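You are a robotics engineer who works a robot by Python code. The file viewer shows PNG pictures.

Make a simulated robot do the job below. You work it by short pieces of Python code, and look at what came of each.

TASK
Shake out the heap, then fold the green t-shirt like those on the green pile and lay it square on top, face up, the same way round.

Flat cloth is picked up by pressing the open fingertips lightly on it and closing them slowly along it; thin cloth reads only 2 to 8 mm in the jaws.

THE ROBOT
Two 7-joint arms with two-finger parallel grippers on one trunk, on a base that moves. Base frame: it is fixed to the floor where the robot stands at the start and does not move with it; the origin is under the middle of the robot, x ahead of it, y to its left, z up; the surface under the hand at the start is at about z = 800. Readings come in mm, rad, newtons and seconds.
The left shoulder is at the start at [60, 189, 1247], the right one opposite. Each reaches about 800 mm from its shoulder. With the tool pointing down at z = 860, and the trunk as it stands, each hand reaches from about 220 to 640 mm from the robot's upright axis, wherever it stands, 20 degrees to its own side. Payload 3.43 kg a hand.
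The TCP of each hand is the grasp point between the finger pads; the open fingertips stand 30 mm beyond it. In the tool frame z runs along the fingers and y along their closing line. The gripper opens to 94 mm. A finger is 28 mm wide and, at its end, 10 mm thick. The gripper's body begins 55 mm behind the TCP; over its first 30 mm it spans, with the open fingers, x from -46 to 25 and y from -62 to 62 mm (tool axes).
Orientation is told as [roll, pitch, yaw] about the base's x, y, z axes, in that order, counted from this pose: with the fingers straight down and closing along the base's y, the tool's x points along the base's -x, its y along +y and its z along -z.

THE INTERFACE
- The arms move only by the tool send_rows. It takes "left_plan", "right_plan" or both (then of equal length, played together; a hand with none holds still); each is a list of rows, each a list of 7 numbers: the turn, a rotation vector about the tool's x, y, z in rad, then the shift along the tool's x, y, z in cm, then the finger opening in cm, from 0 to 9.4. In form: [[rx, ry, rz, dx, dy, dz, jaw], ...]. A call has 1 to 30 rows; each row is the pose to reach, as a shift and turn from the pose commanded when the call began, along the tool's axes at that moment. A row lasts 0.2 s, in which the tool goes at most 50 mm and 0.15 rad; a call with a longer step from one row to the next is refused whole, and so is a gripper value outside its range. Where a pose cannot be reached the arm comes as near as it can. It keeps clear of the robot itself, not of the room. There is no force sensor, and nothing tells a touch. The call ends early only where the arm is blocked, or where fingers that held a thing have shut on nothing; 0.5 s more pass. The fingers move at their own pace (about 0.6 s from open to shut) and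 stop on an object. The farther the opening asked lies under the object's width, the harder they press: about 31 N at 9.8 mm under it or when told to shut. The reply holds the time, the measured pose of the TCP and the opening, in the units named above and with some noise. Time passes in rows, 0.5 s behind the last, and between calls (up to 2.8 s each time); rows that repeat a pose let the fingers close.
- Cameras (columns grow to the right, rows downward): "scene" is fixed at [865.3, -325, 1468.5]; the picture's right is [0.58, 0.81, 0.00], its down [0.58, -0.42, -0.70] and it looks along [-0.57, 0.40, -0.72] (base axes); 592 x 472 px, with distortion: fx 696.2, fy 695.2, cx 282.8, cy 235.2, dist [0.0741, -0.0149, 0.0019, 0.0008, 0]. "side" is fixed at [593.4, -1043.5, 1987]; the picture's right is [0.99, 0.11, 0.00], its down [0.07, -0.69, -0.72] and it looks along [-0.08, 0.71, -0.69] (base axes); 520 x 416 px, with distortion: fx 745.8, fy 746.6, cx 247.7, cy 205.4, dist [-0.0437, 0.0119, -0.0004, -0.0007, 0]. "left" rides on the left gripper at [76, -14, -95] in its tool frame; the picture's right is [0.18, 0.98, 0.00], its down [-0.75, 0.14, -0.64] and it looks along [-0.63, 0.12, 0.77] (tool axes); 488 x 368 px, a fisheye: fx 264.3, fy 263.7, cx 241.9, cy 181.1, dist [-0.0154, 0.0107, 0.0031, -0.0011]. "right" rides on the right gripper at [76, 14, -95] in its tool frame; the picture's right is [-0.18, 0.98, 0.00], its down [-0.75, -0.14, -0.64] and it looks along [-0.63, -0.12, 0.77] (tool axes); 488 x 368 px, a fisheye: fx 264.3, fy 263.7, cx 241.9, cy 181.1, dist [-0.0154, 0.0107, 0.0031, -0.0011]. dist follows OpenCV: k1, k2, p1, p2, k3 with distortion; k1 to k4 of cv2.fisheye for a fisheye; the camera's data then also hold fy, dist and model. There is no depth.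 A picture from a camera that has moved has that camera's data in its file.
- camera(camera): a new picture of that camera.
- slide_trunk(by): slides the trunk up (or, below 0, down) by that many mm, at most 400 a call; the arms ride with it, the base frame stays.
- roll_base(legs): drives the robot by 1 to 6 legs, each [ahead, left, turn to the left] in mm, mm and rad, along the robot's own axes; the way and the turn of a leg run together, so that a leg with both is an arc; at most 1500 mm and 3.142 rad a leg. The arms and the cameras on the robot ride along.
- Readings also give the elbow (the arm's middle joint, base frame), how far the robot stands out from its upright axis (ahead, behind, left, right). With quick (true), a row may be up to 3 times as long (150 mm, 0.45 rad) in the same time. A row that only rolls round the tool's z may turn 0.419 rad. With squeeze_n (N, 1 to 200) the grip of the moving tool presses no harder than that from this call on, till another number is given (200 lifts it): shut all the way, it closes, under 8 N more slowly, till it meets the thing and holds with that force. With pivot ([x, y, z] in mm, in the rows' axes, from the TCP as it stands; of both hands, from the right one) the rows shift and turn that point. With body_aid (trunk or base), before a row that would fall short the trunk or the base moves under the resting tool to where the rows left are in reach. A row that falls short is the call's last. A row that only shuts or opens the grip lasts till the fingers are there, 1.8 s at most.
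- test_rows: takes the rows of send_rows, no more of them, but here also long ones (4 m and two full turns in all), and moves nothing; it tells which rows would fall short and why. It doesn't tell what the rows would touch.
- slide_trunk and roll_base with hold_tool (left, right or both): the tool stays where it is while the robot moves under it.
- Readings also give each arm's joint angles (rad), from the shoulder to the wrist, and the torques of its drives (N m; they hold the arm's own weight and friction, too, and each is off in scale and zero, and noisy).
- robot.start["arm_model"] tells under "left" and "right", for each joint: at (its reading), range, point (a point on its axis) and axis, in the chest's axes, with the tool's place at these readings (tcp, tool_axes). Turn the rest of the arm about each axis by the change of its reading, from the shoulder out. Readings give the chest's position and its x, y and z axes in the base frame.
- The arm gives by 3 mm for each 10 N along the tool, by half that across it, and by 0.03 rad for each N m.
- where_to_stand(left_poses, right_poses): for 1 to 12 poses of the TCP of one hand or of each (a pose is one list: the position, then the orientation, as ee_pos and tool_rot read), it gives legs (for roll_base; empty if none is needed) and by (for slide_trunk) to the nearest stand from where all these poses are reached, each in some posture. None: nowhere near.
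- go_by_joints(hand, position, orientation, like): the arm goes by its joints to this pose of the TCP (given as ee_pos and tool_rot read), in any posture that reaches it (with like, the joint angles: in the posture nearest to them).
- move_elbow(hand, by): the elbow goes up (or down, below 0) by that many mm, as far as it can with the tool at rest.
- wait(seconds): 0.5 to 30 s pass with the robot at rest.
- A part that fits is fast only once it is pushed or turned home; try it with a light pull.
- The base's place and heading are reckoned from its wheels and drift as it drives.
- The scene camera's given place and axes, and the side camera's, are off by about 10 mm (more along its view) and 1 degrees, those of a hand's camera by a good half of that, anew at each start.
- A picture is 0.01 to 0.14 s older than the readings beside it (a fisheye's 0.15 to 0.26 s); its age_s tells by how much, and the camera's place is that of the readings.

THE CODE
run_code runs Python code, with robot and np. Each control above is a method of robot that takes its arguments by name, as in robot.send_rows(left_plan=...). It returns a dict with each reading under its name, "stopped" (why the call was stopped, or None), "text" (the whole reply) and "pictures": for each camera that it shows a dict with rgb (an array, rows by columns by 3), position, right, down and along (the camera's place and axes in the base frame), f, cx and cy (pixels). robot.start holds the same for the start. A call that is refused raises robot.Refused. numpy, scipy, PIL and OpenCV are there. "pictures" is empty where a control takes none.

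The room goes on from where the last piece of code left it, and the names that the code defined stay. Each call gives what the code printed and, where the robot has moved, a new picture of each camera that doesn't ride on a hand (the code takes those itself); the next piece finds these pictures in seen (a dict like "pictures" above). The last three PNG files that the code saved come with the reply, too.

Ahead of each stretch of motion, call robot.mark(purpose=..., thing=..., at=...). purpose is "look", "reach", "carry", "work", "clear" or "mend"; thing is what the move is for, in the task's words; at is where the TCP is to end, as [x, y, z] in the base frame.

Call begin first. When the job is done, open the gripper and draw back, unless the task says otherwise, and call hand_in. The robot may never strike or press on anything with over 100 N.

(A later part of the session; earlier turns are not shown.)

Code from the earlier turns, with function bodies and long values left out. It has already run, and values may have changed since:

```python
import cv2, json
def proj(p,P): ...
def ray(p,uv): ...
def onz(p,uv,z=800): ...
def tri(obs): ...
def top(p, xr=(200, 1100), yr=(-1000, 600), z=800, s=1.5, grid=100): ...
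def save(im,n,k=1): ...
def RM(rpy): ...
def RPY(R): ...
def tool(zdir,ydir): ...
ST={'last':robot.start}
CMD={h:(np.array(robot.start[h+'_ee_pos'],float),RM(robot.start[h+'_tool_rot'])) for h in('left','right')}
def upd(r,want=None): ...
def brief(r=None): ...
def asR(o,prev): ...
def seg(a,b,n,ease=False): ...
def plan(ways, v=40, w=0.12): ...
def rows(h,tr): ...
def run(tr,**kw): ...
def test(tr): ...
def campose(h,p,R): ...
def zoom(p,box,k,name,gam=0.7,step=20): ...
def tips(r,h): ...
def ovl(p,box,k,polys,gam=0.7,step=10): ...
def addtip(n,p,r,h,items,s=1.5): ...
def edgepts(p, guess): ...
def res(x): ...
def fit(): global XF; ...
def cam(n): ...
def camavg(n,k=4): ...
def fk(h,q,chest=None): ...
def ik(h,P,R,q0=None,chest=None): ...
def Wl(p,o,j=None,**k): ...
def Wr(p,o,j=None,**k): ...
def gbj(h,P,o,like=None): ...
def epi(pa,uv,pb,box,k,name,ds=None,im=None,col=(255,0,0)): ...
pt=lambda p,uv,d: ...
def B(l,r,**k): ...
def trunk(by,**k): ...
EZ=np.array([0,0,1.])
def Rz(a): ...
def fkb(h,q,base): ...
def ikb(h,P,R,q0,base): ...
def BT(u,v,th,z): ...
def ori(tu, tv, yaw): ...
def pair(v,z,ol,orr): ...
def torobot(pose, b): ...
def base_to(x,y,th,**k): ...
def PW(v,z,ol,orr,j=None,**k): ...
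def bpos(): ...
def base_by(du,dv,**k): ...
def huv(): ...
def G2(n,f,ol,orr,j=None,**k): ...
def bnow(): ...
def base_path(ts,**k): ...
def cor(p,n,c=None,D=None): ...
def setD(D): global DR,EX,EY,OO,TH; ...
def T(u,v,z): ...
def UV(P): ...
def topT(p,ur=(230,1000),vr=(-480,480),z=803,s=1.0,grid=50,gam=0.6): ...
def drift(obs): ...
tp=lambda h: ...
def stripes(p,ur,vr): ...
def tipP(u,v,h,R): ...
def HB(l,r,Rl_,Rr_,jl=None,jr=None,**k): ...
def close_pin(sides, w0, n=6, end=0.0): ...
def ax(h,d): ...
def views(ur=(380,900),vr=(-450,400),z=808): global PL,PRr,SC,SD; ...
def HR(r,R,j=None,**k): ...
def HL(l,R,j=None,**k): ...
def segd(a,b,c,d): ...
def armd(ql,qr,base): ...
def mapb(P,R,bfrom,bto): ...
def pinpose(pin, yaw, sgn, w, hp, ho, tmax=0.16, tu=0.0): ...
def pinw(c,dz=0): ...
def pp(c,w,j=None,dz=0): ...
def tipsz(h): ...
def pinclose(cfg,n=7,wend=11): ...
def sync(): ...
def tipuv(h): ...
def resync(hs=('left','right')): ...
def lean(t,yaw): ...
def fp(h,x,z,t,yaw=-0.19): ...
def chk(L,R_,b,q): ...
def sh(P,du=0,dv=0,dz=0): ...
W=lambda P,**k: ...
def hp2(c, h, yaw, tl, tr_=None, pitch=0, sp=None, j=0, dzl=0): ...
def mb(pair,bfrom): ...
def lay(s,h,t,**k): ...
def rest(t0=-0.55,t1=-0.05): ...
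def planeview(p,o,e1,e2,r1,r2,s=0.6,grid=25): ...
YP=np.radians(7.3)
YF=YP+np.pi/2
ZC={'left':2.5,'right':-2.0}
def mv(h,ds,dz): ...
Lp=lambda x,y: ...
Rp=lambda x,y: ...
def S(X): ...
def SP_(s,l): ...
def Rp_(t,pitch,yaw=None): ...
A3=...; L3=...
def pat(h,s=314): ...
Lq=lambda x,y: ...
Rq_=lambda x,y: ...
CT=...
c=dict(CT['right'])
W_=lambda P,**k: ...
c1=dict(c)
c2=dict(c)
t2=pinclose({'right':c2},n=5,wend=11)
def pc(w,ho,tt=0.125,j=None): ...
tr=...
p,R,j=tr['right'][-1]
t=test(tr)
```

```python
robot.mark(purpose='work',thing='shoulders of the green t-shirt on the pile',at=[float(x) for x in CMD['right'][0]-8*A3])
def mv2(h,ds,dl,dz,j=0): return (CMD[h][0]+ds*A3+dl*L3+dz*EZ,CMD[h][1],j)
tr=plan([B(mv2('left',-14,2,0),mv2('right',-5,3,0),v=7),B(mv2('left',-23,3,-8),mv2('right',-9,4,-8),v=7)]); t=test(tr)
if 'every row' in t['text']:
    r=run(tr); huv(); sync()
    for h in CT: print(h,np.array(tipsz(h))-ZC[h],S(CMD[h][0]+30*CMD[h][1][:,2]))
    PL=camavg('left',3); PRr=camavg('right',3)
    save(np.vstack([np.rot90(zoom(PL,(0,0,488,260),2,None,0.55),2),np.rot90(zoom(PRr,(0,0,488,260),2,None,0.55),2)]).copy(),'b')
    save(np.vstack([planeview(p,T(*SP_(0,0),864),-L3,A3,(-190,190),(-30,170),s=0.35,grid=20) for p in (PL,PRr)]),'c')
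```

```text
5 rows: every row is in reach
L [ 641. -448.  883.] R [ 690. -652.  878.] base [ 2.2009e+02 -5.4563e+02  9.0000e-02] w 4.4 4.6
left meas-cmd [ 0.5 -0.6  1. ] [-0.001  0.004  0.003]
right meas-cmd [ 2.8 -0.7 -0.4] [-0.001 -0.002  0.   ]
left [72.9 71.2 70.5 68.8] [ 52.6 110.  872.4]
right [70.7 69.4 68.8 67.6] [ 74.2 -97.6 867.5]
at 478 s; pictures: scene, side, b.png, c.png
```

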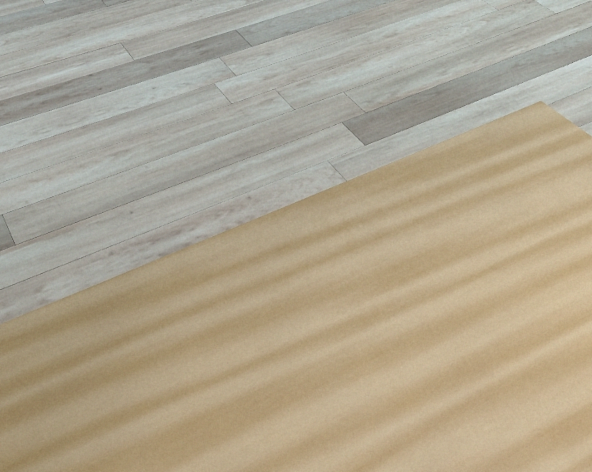

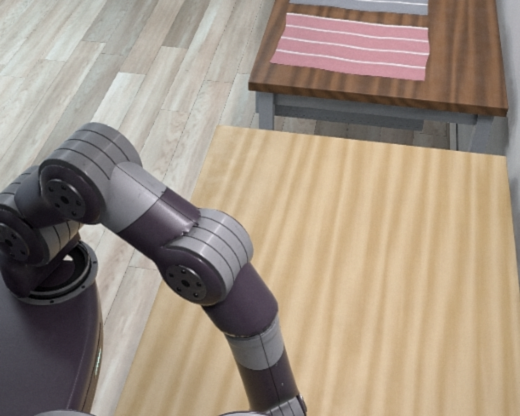

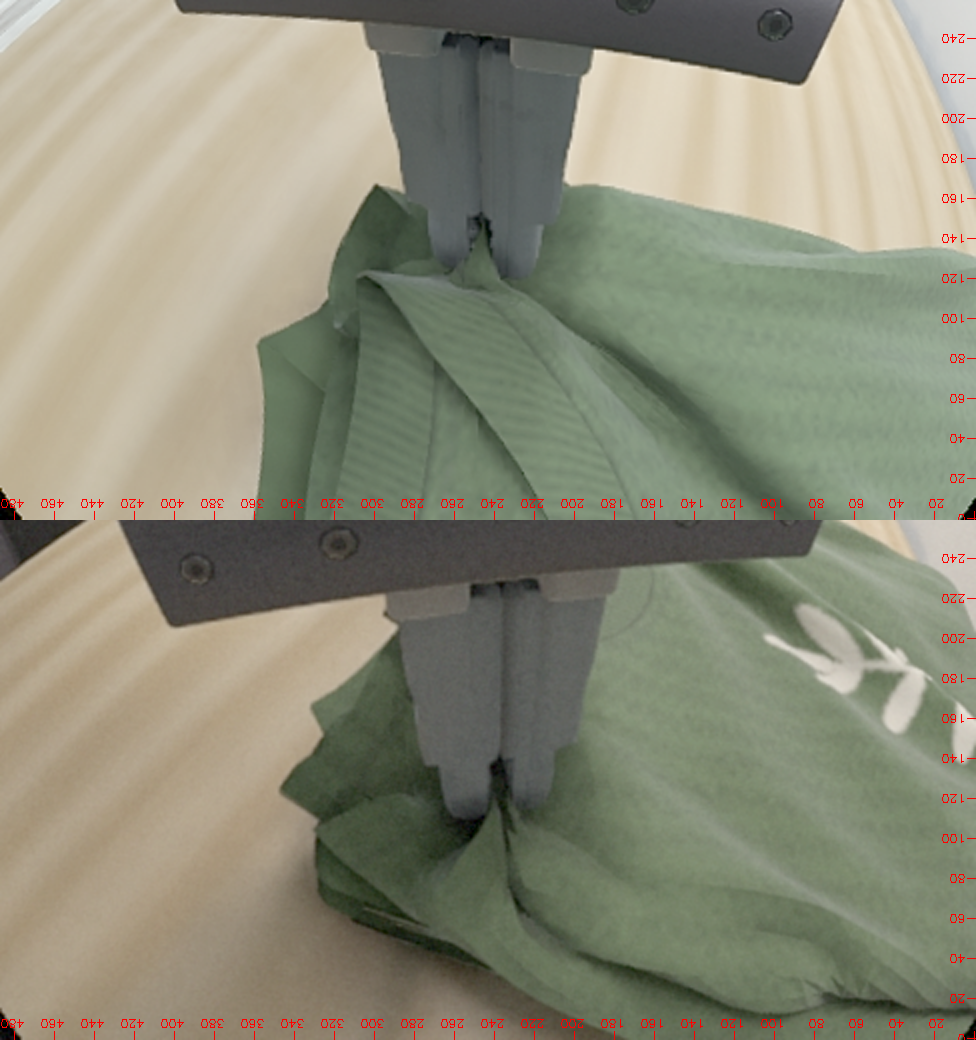

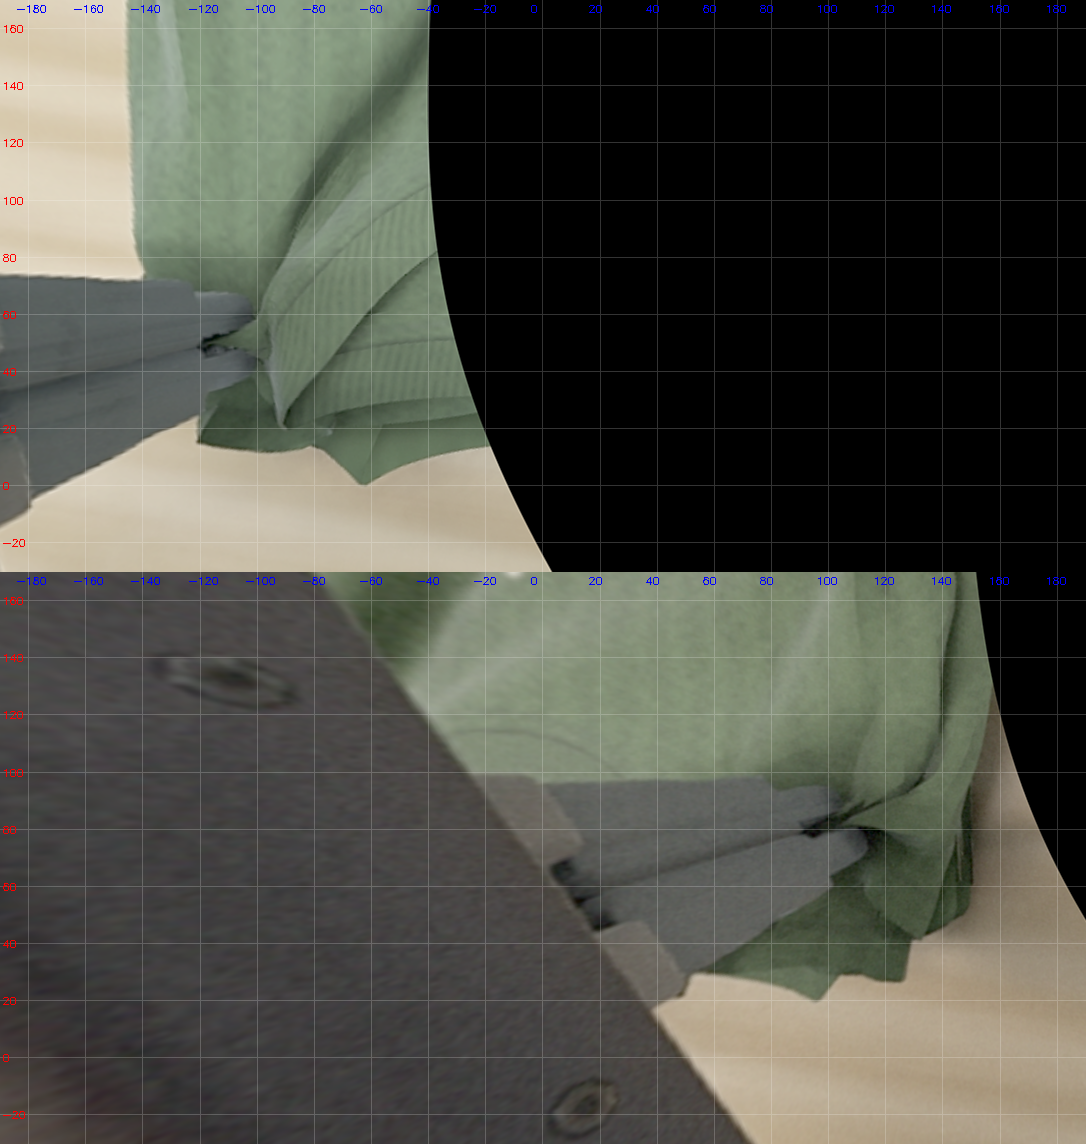

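```python
def opn(h,w,dz=0,out=0):
    p,R=CMD[h]; y=R[:,1].copy(); y[2]=0; y/=np.linalg.norm(y)
    return (p+y*((w-4.5)/2+out)+EZ*dz,R,w/10)
robot.mark(purpose='clear',thing='green t-shirt on the pile',at=[float(x) for x in T(*SP_(-10,-110),1080)])
ws=[B(opn('left',w,a),opn('right',w,b)) for w,a,b in ((13,0,1),(21,0,1.2),(29,0.3,1.5),(36,0.6,1.8))]
ws+=[B(opn('left',36,0.6,14),opn('right',36,1.8,12),n=2),B(opn('left',36,4,30),opn('right',36,5,26),n=2),B(opn('left',40,45,40),opn('right',40,45,34),v=22)]
Rv=lean(0,YP+0.25); Rv2=Rp_(0,0.12,YP+0.1)
ws+=[B((tipP(*SP_(40,110),290,Rv),Rv,8),(tipP(*SP_(20,-110),290,Rv2),Rv2,8),v=35,w=0.15)]
tr=plan(ws); t=test(tr)
```

```text
24 rows: right hand would fall short: row 22, 23, 24 (row 22: joint 5 at its end (1 is at the shoulder); short by 12.0 mm and 0.122 rad; another posture of the arm reaches the last pose; with body_aid the robot looks for a place from which the rows are in reach)
at 478 s; pictures: scene, side
```

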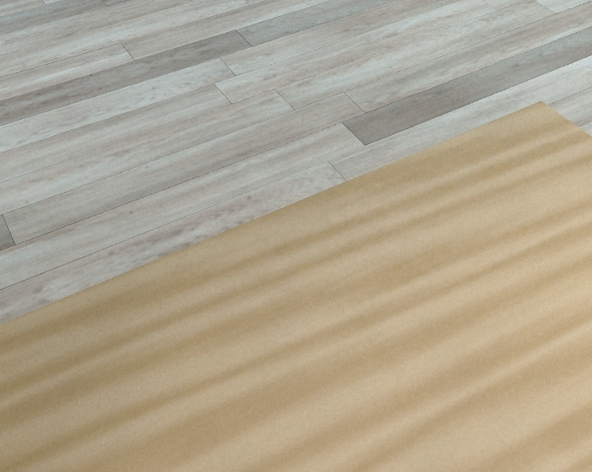

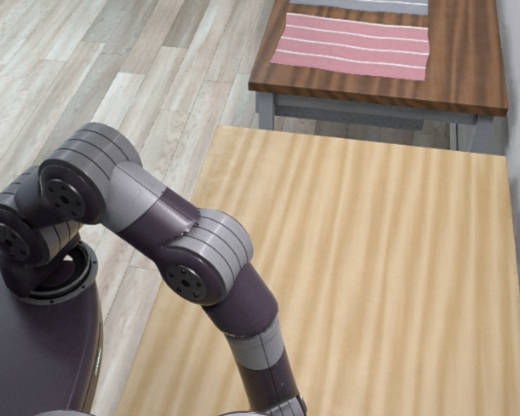

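```python
Rv=lean(0,YP+0.05)
for Rr2 in (CMD['right'][1],Rp_(-0.35,0,YF),Rp_(-0.5,0,YF)):
    ws2=ws[:-1]+[B((tipP(*SP_(45,75),300,Rv),Rv,8),(tipP(*SP_(30,-190),250,Rr2),Rr2,8),v=35,w=0.15)]
    tr=plan(ws2); t=test(tr)
    if 'every row' in t['text']: break
if 'every row' in t['text']:
    r=run(tr); huv(); sync(); brief()
    PLh=camavg('left',4); PRh=camavg('right',4)
    save(np.vstack([np.rot90(zoom(PLh,(0,0,488,260),2,None,0.55),2),np.rot90(zoom(PRh,(0,0,488,260),2,None,0.55),2)]).copy(),'b')
    save(np.hstack([planeview(p,T(*SP_(0,0),870),-L3,A3,(-190,190),(-40,400),s=0.6,grid=25) for p in (PLh,PRh)]),'c')
```

```text
21 rows: every row is in reach
L [ 640. -484. 1111.] R [ 658. -749. 1061.] base [ 2.1999e+02 -5.4564e+02  9.0000e-02] w 79.9 79.8
left meas-cmd [-0.8 -0.   0.1] [0.005 0.    0.   ]
right meas-cmd [-0.3 -0.4 -0.7] [-0.001 -0.    -0.002]
t 483.2 stopped None
  left [607.8, -548.7, 1130.1] [-0.005, 0.0, 0.094] w 79.9 q [-0.426, 0.665, -0.042, 1.943, 0.009, 0.572, 0.508]
  right [601.8, -816.4, 1079.1] [-0.124, 0.0, 2.117] w 79.8 q [0.202, 0.812, -0.241, 2.297, -2.707, -0.197, 0.407]
  base [184.8, -575.2, 0.006] chest [188.3, -576.0, 1310.2]
at 483 s; pictures: scene, side, b.png, c.png
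```

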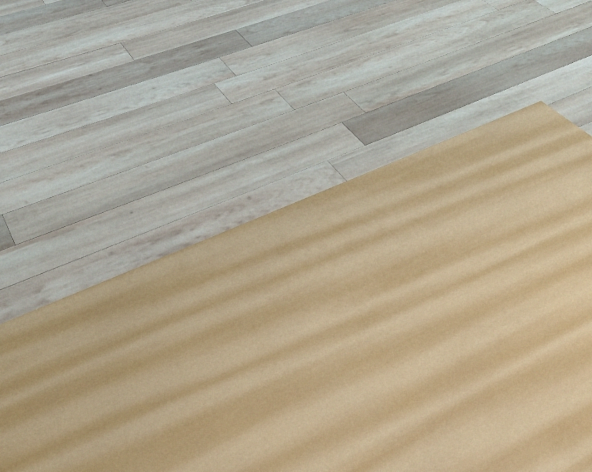

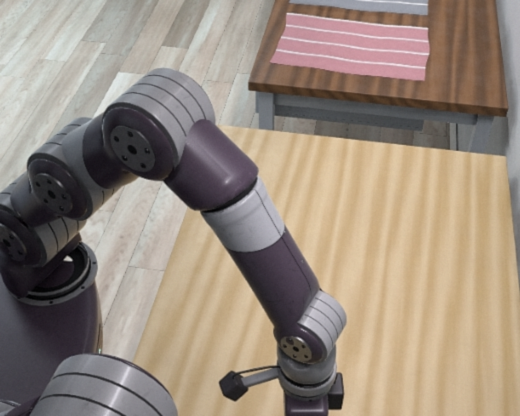

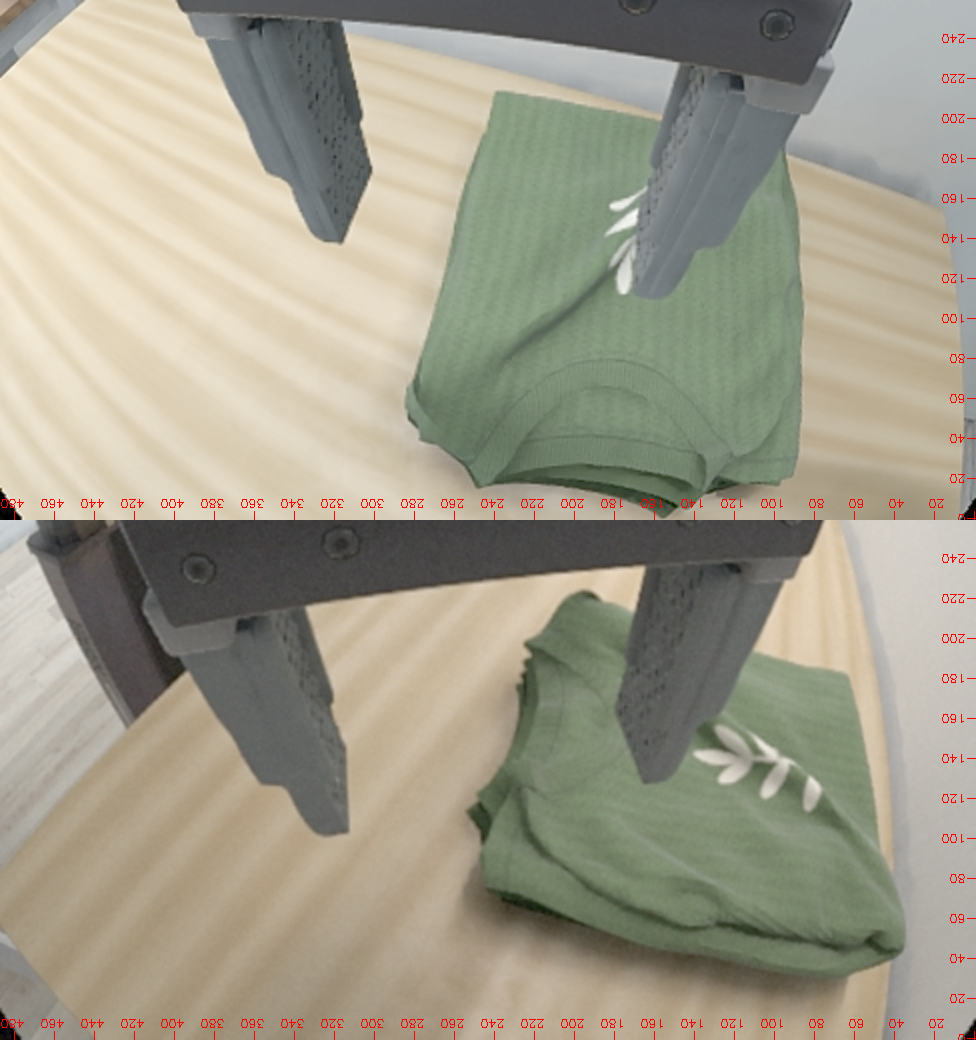

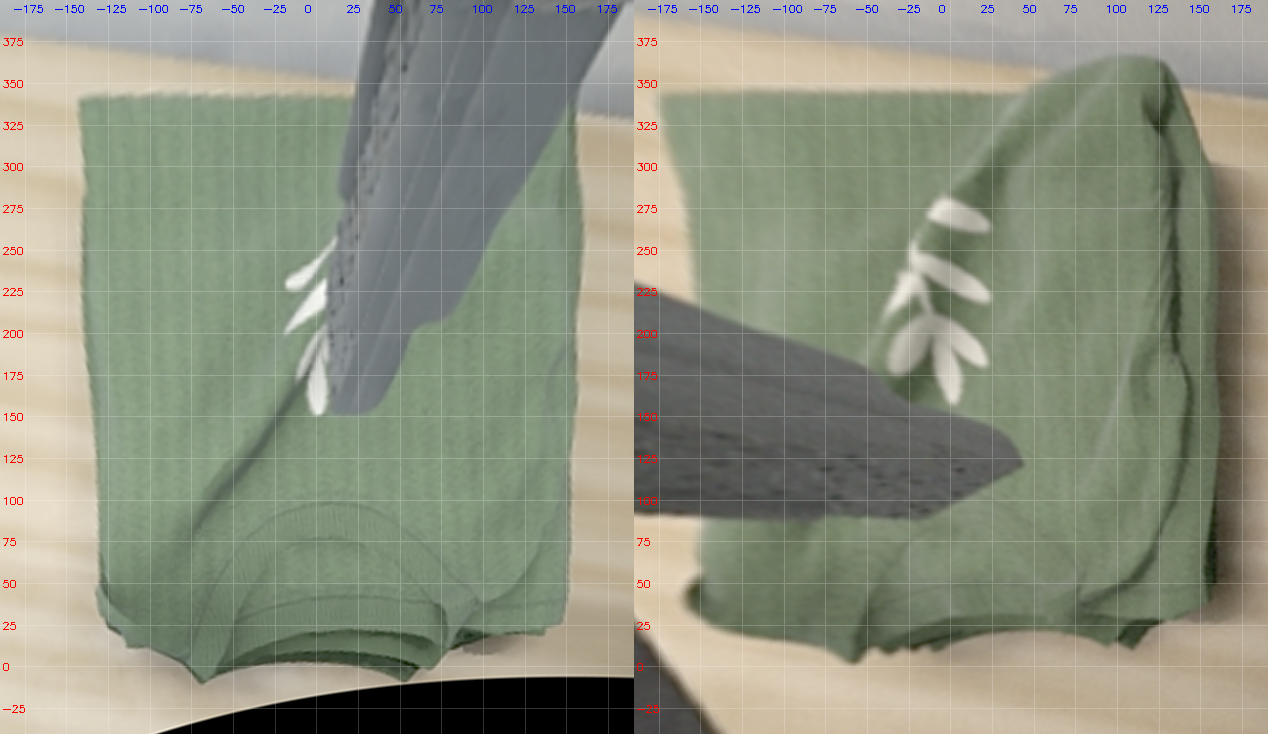

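```python
save(np.rot90(zoom(PLh,(70,0,300,230),4,None,0.55),2).copy(),'a')
save(np.rot90(zoom(PRh,(20,20,270,240),4,None,0.55),2).copy(),'b')
for n,a,b in [('tip',(624,294),(694,755)),('L2',(605,236),(741,728)),('L1',(611,266),(718,727)),('neckL',(481,486),(526,646)),('farL',(496,92),(848,673)),('hemR',(792,477),(485,889))]:
    X,e=tri([(PLh,Lq(*a)),(PRh,Rq_(*b))]); print(n,S(X),e)
for z in (870,885,900,915): print(z,S(onz(PRh,Rq_(903,935),z)),S(onz(PRh,Rq_(884,943),z)),S(onz(PRh,Rq_(845,976),z-15)))
print(S(PRh['position']),S(PLh['position']))
```

```text
tip [156.2  -1.9 867.4] [2.9, 2.9]
L2 [188.9  21.5 889.2] [1.4, 1.4]
L1 [166.3  13.9 888.7] [3.2, 3.2]
neckL [ -2.2  69.  856.7] [5.0, 5.0]
farL [314.6 136.5 896.6] [2.2, 2.2]
hemR [  33.1 -152.   858.4] [5.4, 5.4]
870 [ 363.4 -114.8  870. ] [ 340.7 -124.3  870. ] [ 312.5 -149.4  855. ]
885 [ 347.4 -122.5  885. ] [ 325.7 -131.5  885. ] [ 299.7 -155.1  870. ]
900 [ 331.3 -130.2  900. ] [ 310.8 -138.8  900. ] [ 286.8 -160.8  885. ]
915 [ 315.2 -137.9  915. ] [ 295.9 -146.   915. ] [ 273.9 -166.5  900. ]
[  41.4 -269.2 1170.6] [ -31.5   57.3 1224.2]
at 483 s; pictures: a.png, b.png
```

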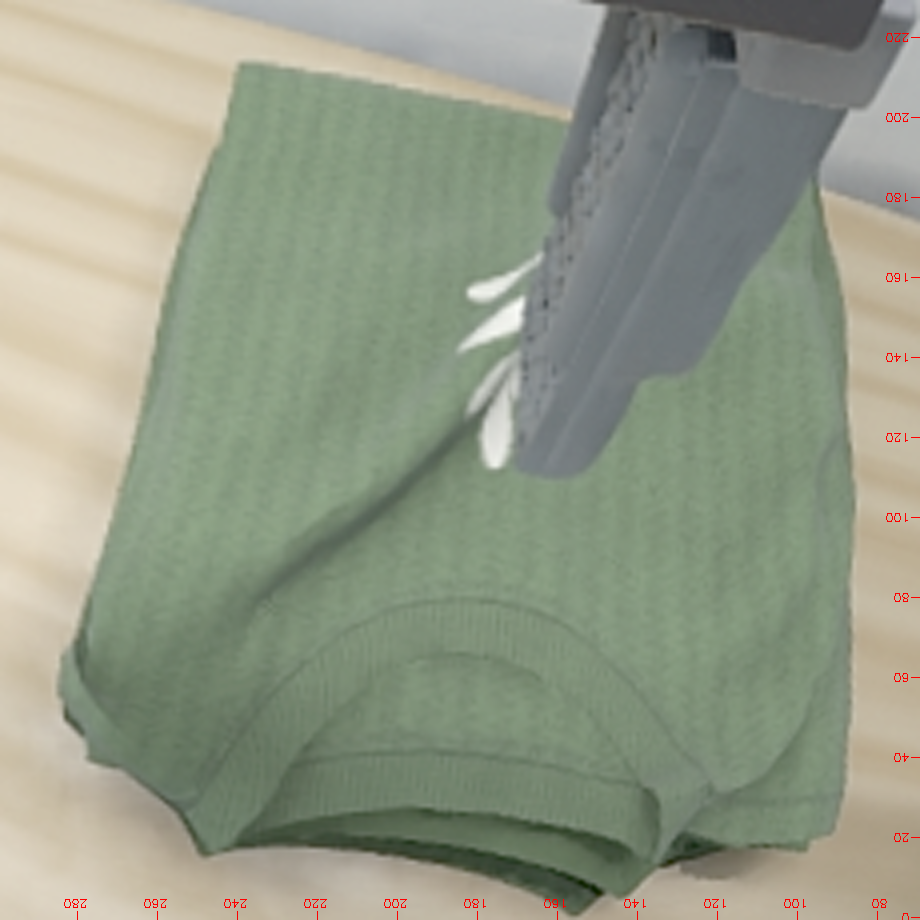

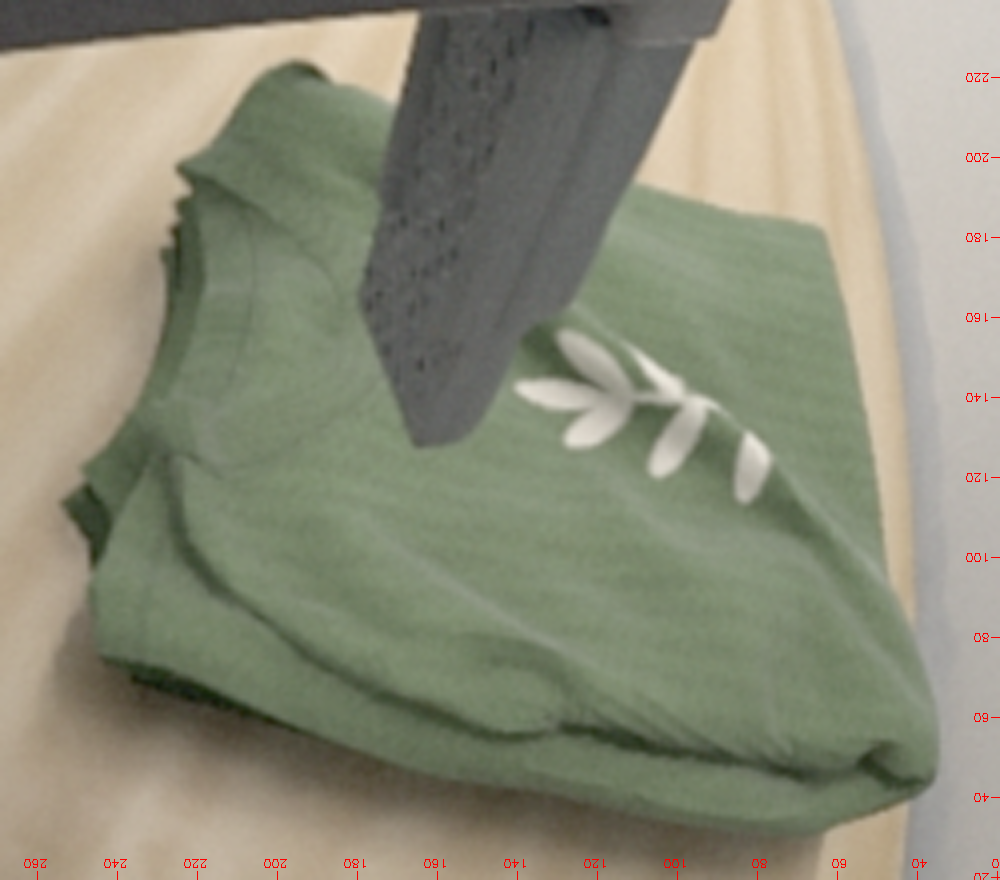

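```python
Rq=Rp_(0,0.42,YP); Ph=tipP(*SP_(255,-115),200,Rq)
qs=ikb('right',Ph,Rq,[-0.08,1.1,0.1,1.3,0,0.2,0],bnow()); print(qs)
# look at the joint-space way first
q0=np.array(ST['last']['right_joint angles'])
print([S(fkb('right',q0+(qs[0]-q0)*a,bnow())[0]).round() for a in np.linspace(0,1,6)])
robot.mark(purpose='mend',thing='fold end of the green t-shirt (smooth the ridge)',at=[float(x) for x in tipP(*SP_(298,-88),72,Rq)])
try:
    r=gbj('right',Ph,Rq,like=qs[0]); brief(); sync(); resync()
    PRr=camavg('right',3); PL=camavg('left',3)
    save(np.rot90(zoom(PRr,(0,0,488,260),2,None,0.55),2).copy(),'a')
    save(planeview(PRr,T(*SP_(0,0),880),-L3,A3,(-190,190),(160,400),s=0.4,grid=25),'c')
except robot.Refused as e: print('refused',e)
```

```text
(array([-0.06,  1.07,  0.11,  1.33, -0.04,  0.2 ,  0.05]), 0.0, 0.0, 495)
[array([  24., -192., 1081.]), array([  99., -184., 1075.]), array([ 159., -182., 1071.]), array([ 201., -175., 1062.]), array([ 228., -154., 1048.]), array([ 247., -113., 1032.])]
t 486.9 stopped None
  left [608.1, -548.3, 1130.0] [-0.005, 0.002, 0.094] w 79.9 q [-0.428, 0.742, -0.206, 2.028, 0.009, 0.572, 0.508]
  right [814.4, -729.7, 1028.1] [0.0, -0.415, 0.046] w 79.8 q [-0.056, 1.354, -0.485, 1.658, -0.038, 0.197, 0.054]
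  base [184.8, -575.2, 0.006] chest [188.9, -575.3, 1308.0]
left meas-cmd [-0.5  0.4  0. ] [0.005 0.002 0.   ]
right meas-cmd [-0.1  0.1  0.7] [-0.001  0.005 -0.002]
at 487 s; pictures: scene, side, a.png, c.png
```

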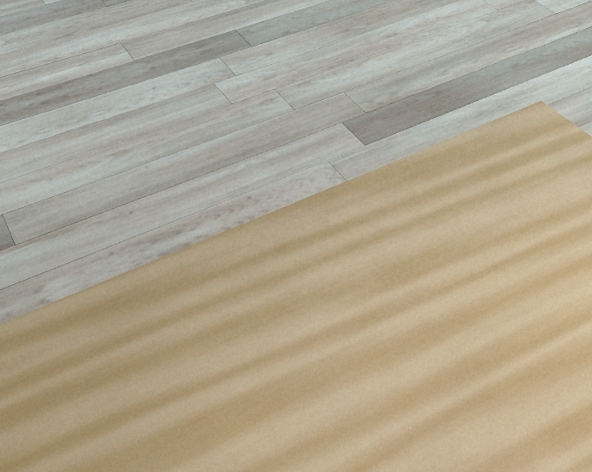

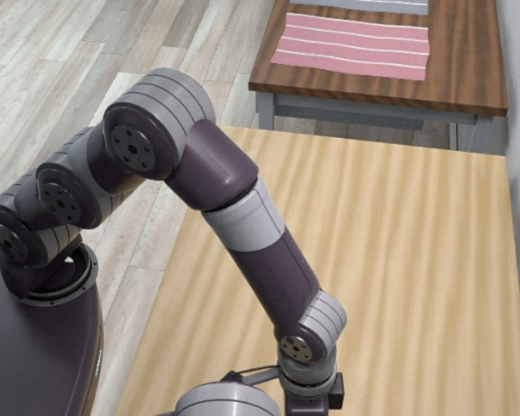

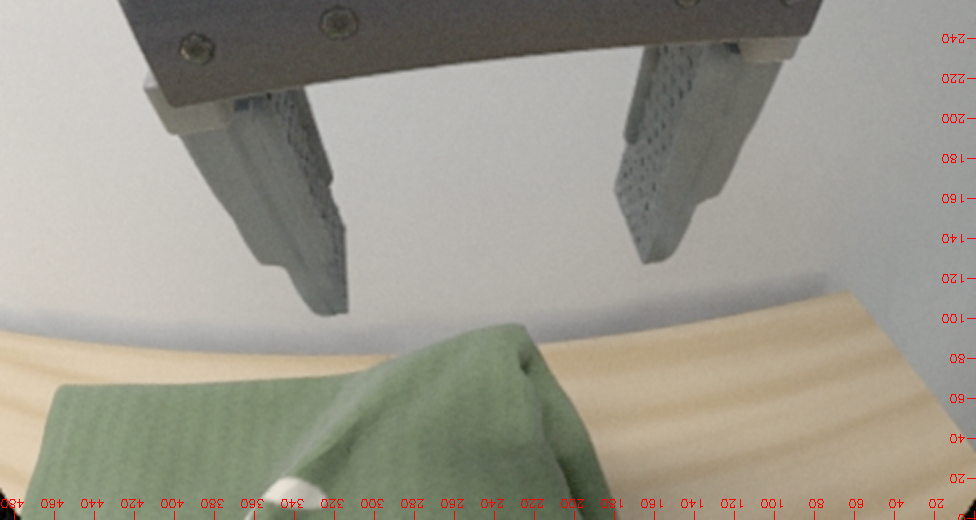

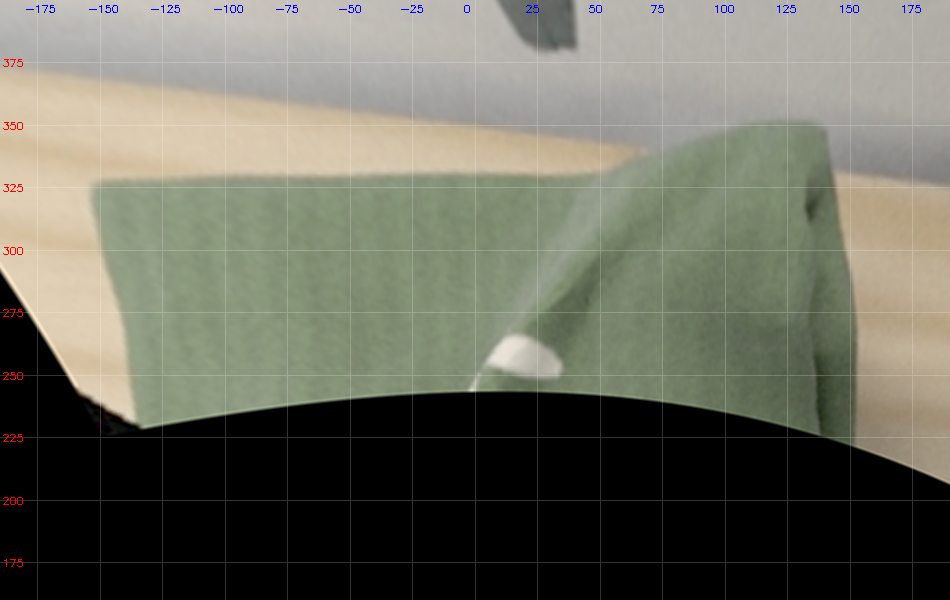

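```python
Rq=Rp_(0,0.45,YP)
def pat2(h,sl,sr,**k): return B((tipP(*SP_(sl,72),h+ZC['left'],Rq),Rq,8),(tipP(*SP_(sr,-80),h+ZC['right'],Rq),Rq,8),**k)
Rm=Rp_(0,0.3,YP)
ws=[B((tipP(*SP_(230,78),200,Rm),Rm,8),(tipP(*SP_(285,-100),170,Rq),Rq,8),v=40),pat2(128,298,304,v=30),pat2(71,298,304,v=11)]
ws2=[pat2(71,318,314,v=6)]
t=test(plan(ws+ws2))
if 'every row' in t['text']:
    r=run(plan(ws)); huv(); sync()
    PL=camavg('left',2); PRr=camavg('right',2)
    save(np.vstack([np.rot90(zoom(PL,(0,0,488,260),2,None,0.55),2),np.rot90(zoom(PRr,(0,0,488,260),2,None,0.55),2)]).copy(),'a')
```

```text
20 rows: left hand would fall short: row 20 (row 20: the arm is stretched; short by 6.0 mm and 0.0 rad; the last pose is in reach with the trunk moved by -50.0 mm; with body_aid the robot looks for a place from which the rows are in reach)
at 487 s; pictures: scene, side
```

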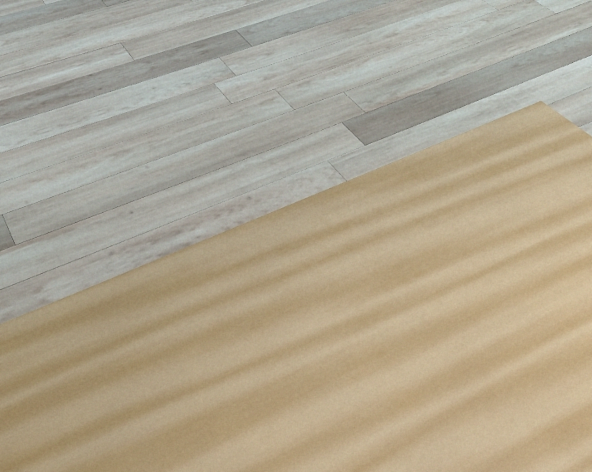

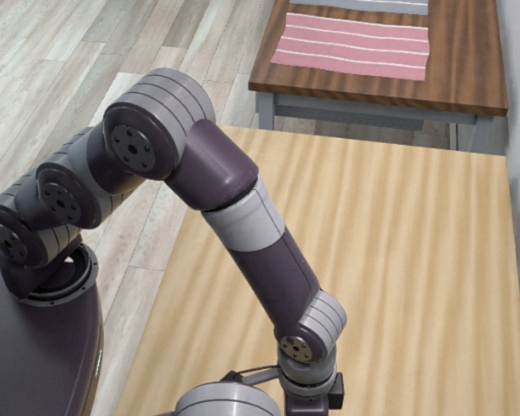

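```python
Rq=Rp_(0,0.51,YP)
ws=[B((tipP(*SP_(230,78),200,Rm),Rm,8),(tipP(*SP_(290,-100),170,Rp_(0,0.45,YP)),Rp_(0,0.45,YP),8),v=40),pat2(128,296,306,v=30),pat2(71.5,296,306,v=11)]
ws2=[pat2(71.5,317,316,v=6)]
t=test(plan(ws+ws2))
if 'every row' in t['text']:
    r=run(plan(ws)); huv(); sync()
    PL=camavg('left',2); PRr=camavg('right',2)
    save(np.vstack([np.rot90(zoom(PL,(0,0,488,260),2,None,0.55),2),np.rot90(zoom(PRr,(0,0,488,260),2,None,0.55),2)]).copy(),'a')
```

```text
20 rows: every row is in reach
L [ 884. -456.  884.] R [ 913. -605.  879.] base [ 2.1999e+02 -5.4564e+02  9.0000e-02] w 80.0 79.8
left meas-cmd [ 0.9 -0.4  2.4] [-0.004 -0.004  0.005]
right meas-cmd [0.4 0.4 1.1] [ 0.002 -0.005  0.   ]
at 491 s; pictures: scene, side, a.png
```

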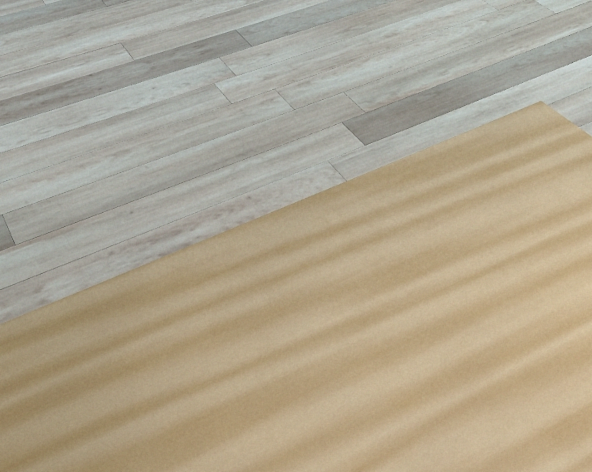

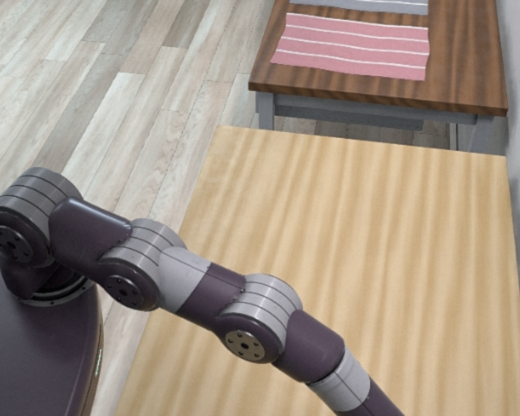

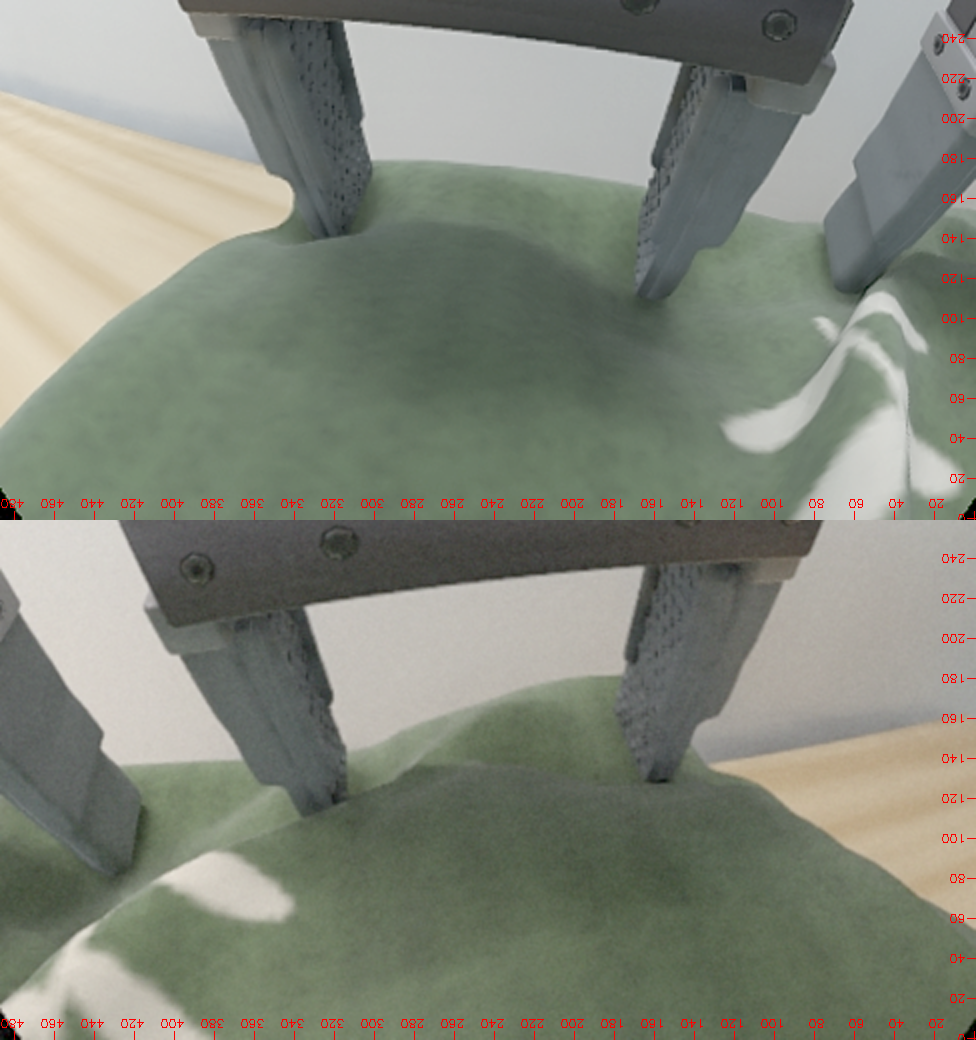

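```python
s1=B((tipP(*SP_(317,76),72.5+ZC['left'],Rq),Rq,8),(tipP(*SP_(314,-80),71.5+ZC['right'],Rq),Rq,8),v=5)
s2=B((tipP(*SP_(317,76),112+ZC['left'],Rq),Rq,8),(tipP(*SP_(314,-80),112+ZC['right'],Rq),Rq,8),v=14)
Ru=Rp_(0,0.1,YP)
s3=B((tipP(*SP_(150,95),260,Ru),Ru,9),(tipP(*SP_(150,-115),260,Ru),Ru,9),v=40)
tr=plan([s1]); t=test(plan([s1,s2,s3]))
if 'every row' in t['text']:
    r=run(tr); sync()
    robot.mark(purpose='clear',thing='green t-shirt on the pile',at=[float(x) for x in s3['right'][0]])
    r=run(plan([s2,s3])); huv(); sync()
    PLi=camavg('left',4); PRi=camavg('right',4)
    save(np.vstack([np.rot90(zoom(PLi,(0,0,488,260),2,None,0.55),2),np.rot90(zoom(PRi,(0,0,488,260),2,None,0.55),2)]).copy(),'b')
    save(np.hstack([planeview(p,T(*SP_(0,0),880),-L3,A3,(-190,190),(-40,400),s=0.6,grid=25) for p in (PLi,PRi)]),'c')
```

```text
14 rows: every row is in reach
left meas-cmd [ 0.8 -0.9  0.8] [-0.007 -0.002  0.003]
right meas-cmd [0.1 0.3 0.2] [ 0.002 -0.001  0.   ]
L [ 741. -451. 1071.] R [ 767. -659. 1071.] base [ 2.2009e+02 -5.4563e+02  9.0000e-02] w 89.9 89.8
left meas-cmd [ 0.7 -0.2  0. ] [-0.005 -0.     0.004]
right meas-cmd [-0.2 -0.2 -1.1] [ 0.    -0.001  0.002]
at 495 s; pictures: scene, side, b.png, c.png
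```

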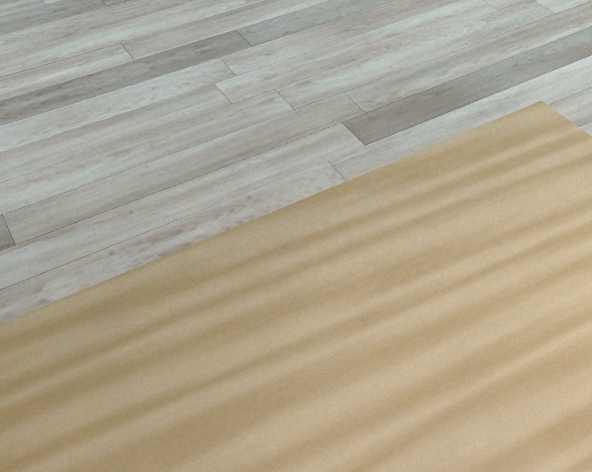

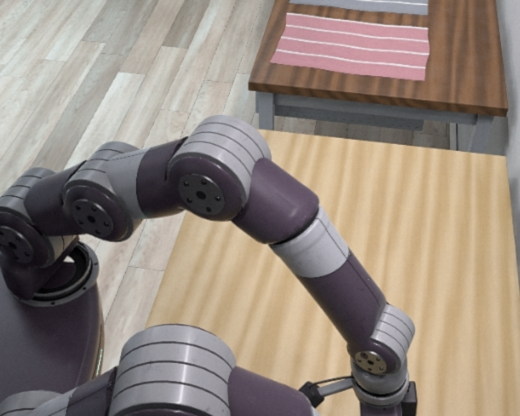

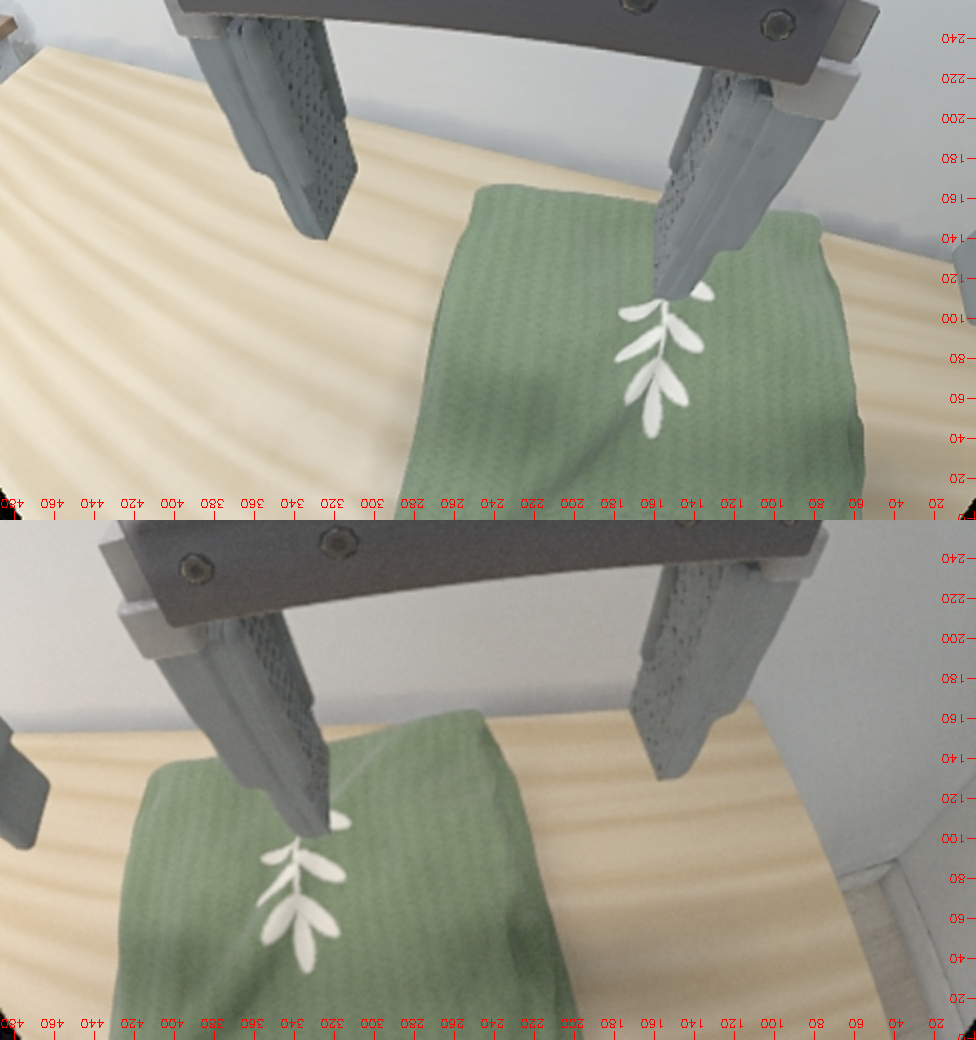

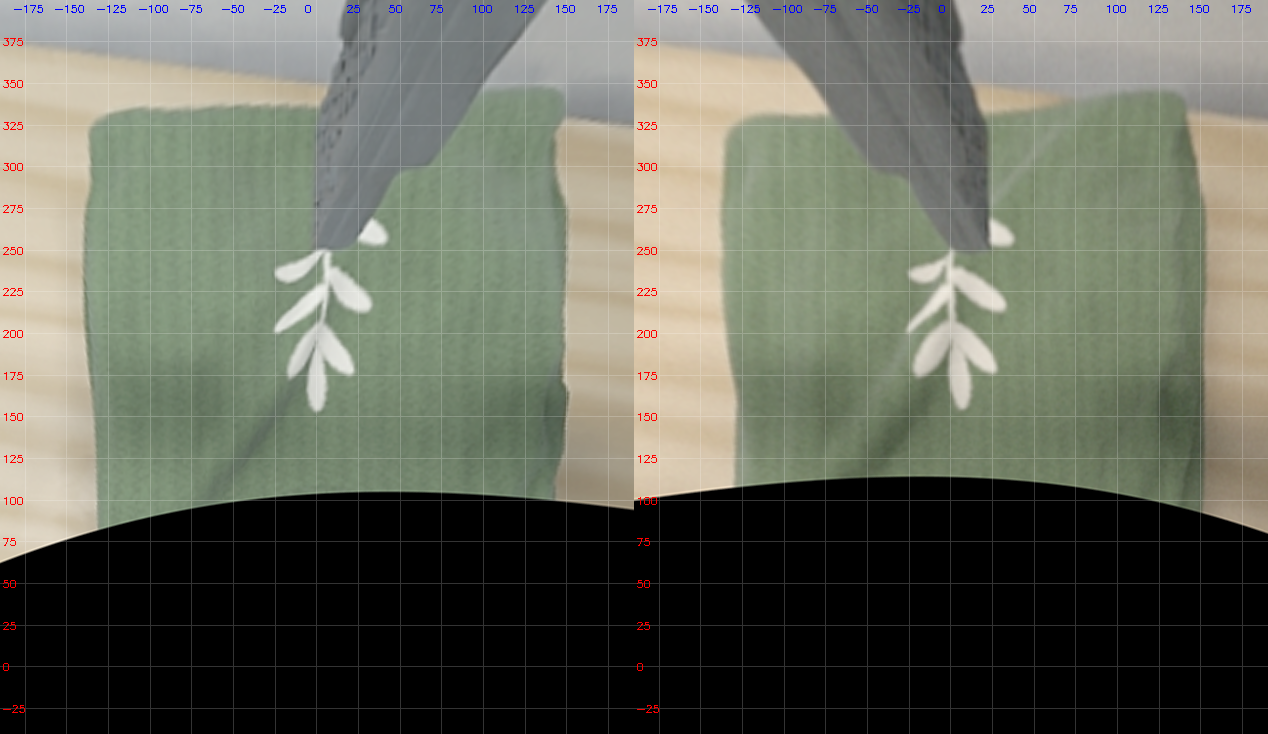

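```python
for n,a,b in [('tip',(651,438),(308,973)),('L1',(626,405),(263,944)),('R1',(687,406),(339,941)),('L2',(615,361),(257,905)),('R2',(703,350),(345,879)),('L3',(619,318),(261,861)),('R3',(714,298),(351,826)),('farL',(478,189),(154,772)),('farR',(818,216),(481,712))]:
    X,e=tri([(PLi,Lq(*a)),(PRi,Rq_(*b))]); print(n,S(X),e)
save(np.rot90(zoom(PLi,(50,30,290,190),4,None,0.6),2).copy(),'a')
save(np.rot90(zoom(PRi,(190,20,440,180),4,None,0.6),2).copy(),'b')
```

```text
tip [157.9  -3.1 867.7] [0.6, 0.6]
L1 [171.   18.3 887.5] [0.9, 0.9]
R1 [178.2 -24.3 870.8] [1.0, 1.0]
L2 [200.8  25.8 881.5] [0.2, 0.2]
R2 [215.4 -32.2 879.6] [0.0, 0.0]
L3 [232.8  24.9 880.8] [0.8, 0.8]
R3 [250.9 -39.  886.7] [0.7, 0.7]
farL [328.8 136.7 874.4] [0.8, 0.8]
farR [ 334.1 -138.9  890.2] [2.0, 2.0]
at 495 s; pictures: a.png, b.png
```

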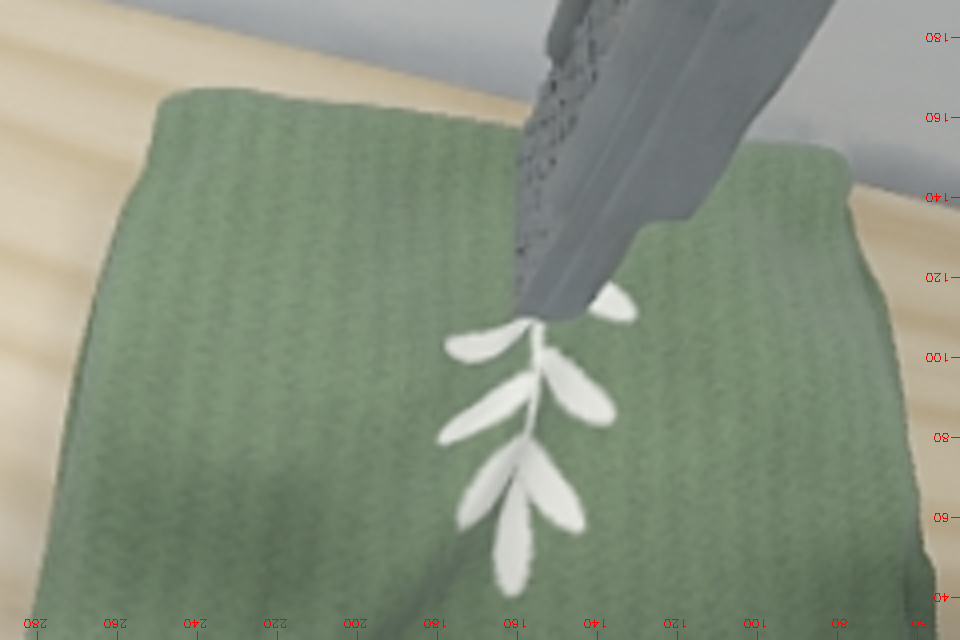

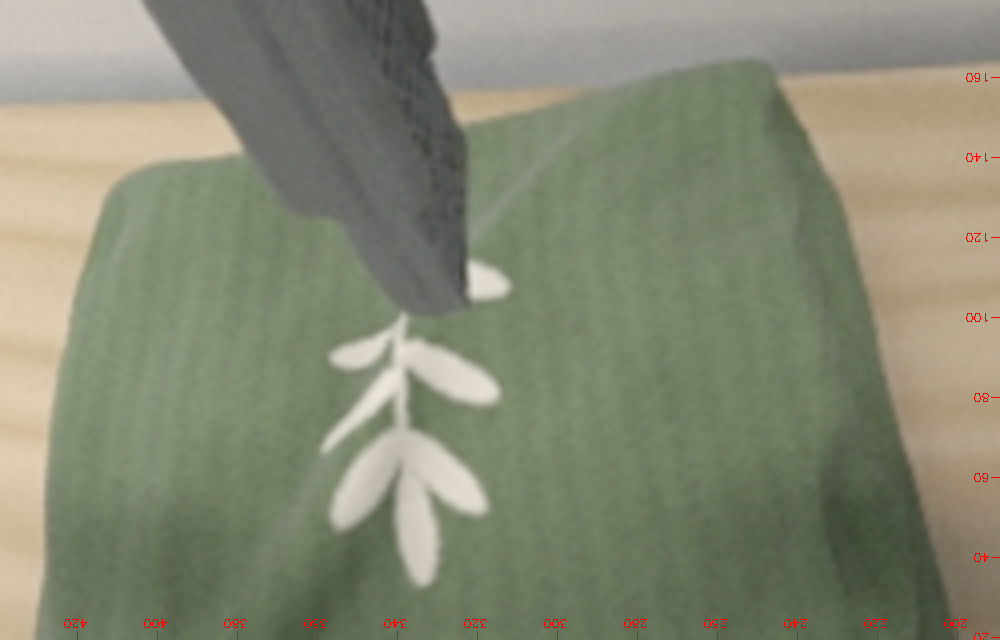

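```python
Ru=Rp_(0,0.03,YP)
f=B((tipP(*SP_(-15,110),310,Ru),Ru,9.4),(tipP(*SP_(-15,-120),310,Ru),Ru,9.4),v=40)
tr=plan([f]); t=test(tr)
if 'every row' in t['text']:
    robot.mark(purpose='clear',thing='green t-shirt on the pile',at=[float(x) for x in f['right'][0]])
    r=run(tr); huv()
    PLj=camavg('left',4); PRj=camavg('right',4)
    save(np.vstack([np.rot90(zoom(PLj,(0,0,488,260),2,None,0.55),2),np.rot90(zoom(PRj,(0,0,488,260),2,None,0.55),2)]).copy(),'b')
    ims=[planeview(p,T(*SP_(0,0),866),-L3,A3,(-190,190),(-40,400),s=0.6,grid=25) for p in (PLj,PRj)]
    for im in ims:
        pts=np.array([(-4,62),(22,128),(357,138),(357,-138),(45,-142),(2,-80)],float)
        cv2.polylines(im,[np.c_[(190-pts[:,1])/0.6,(400-pts[:,0])/0.6].astype(np.int32)],True,(255,0,0),1)
    save(np.hstack(ims),'c')
```

```text
5 rows: every row is in reach
L [ 576. -457. 1121.] R [ 605. -685. 1121.] base [ 2.1999e+02 -5.4564e+02  9.0000e-02] w 94.0 92.8
at 497 s; pictures: scene, side, b.png, c.png
```

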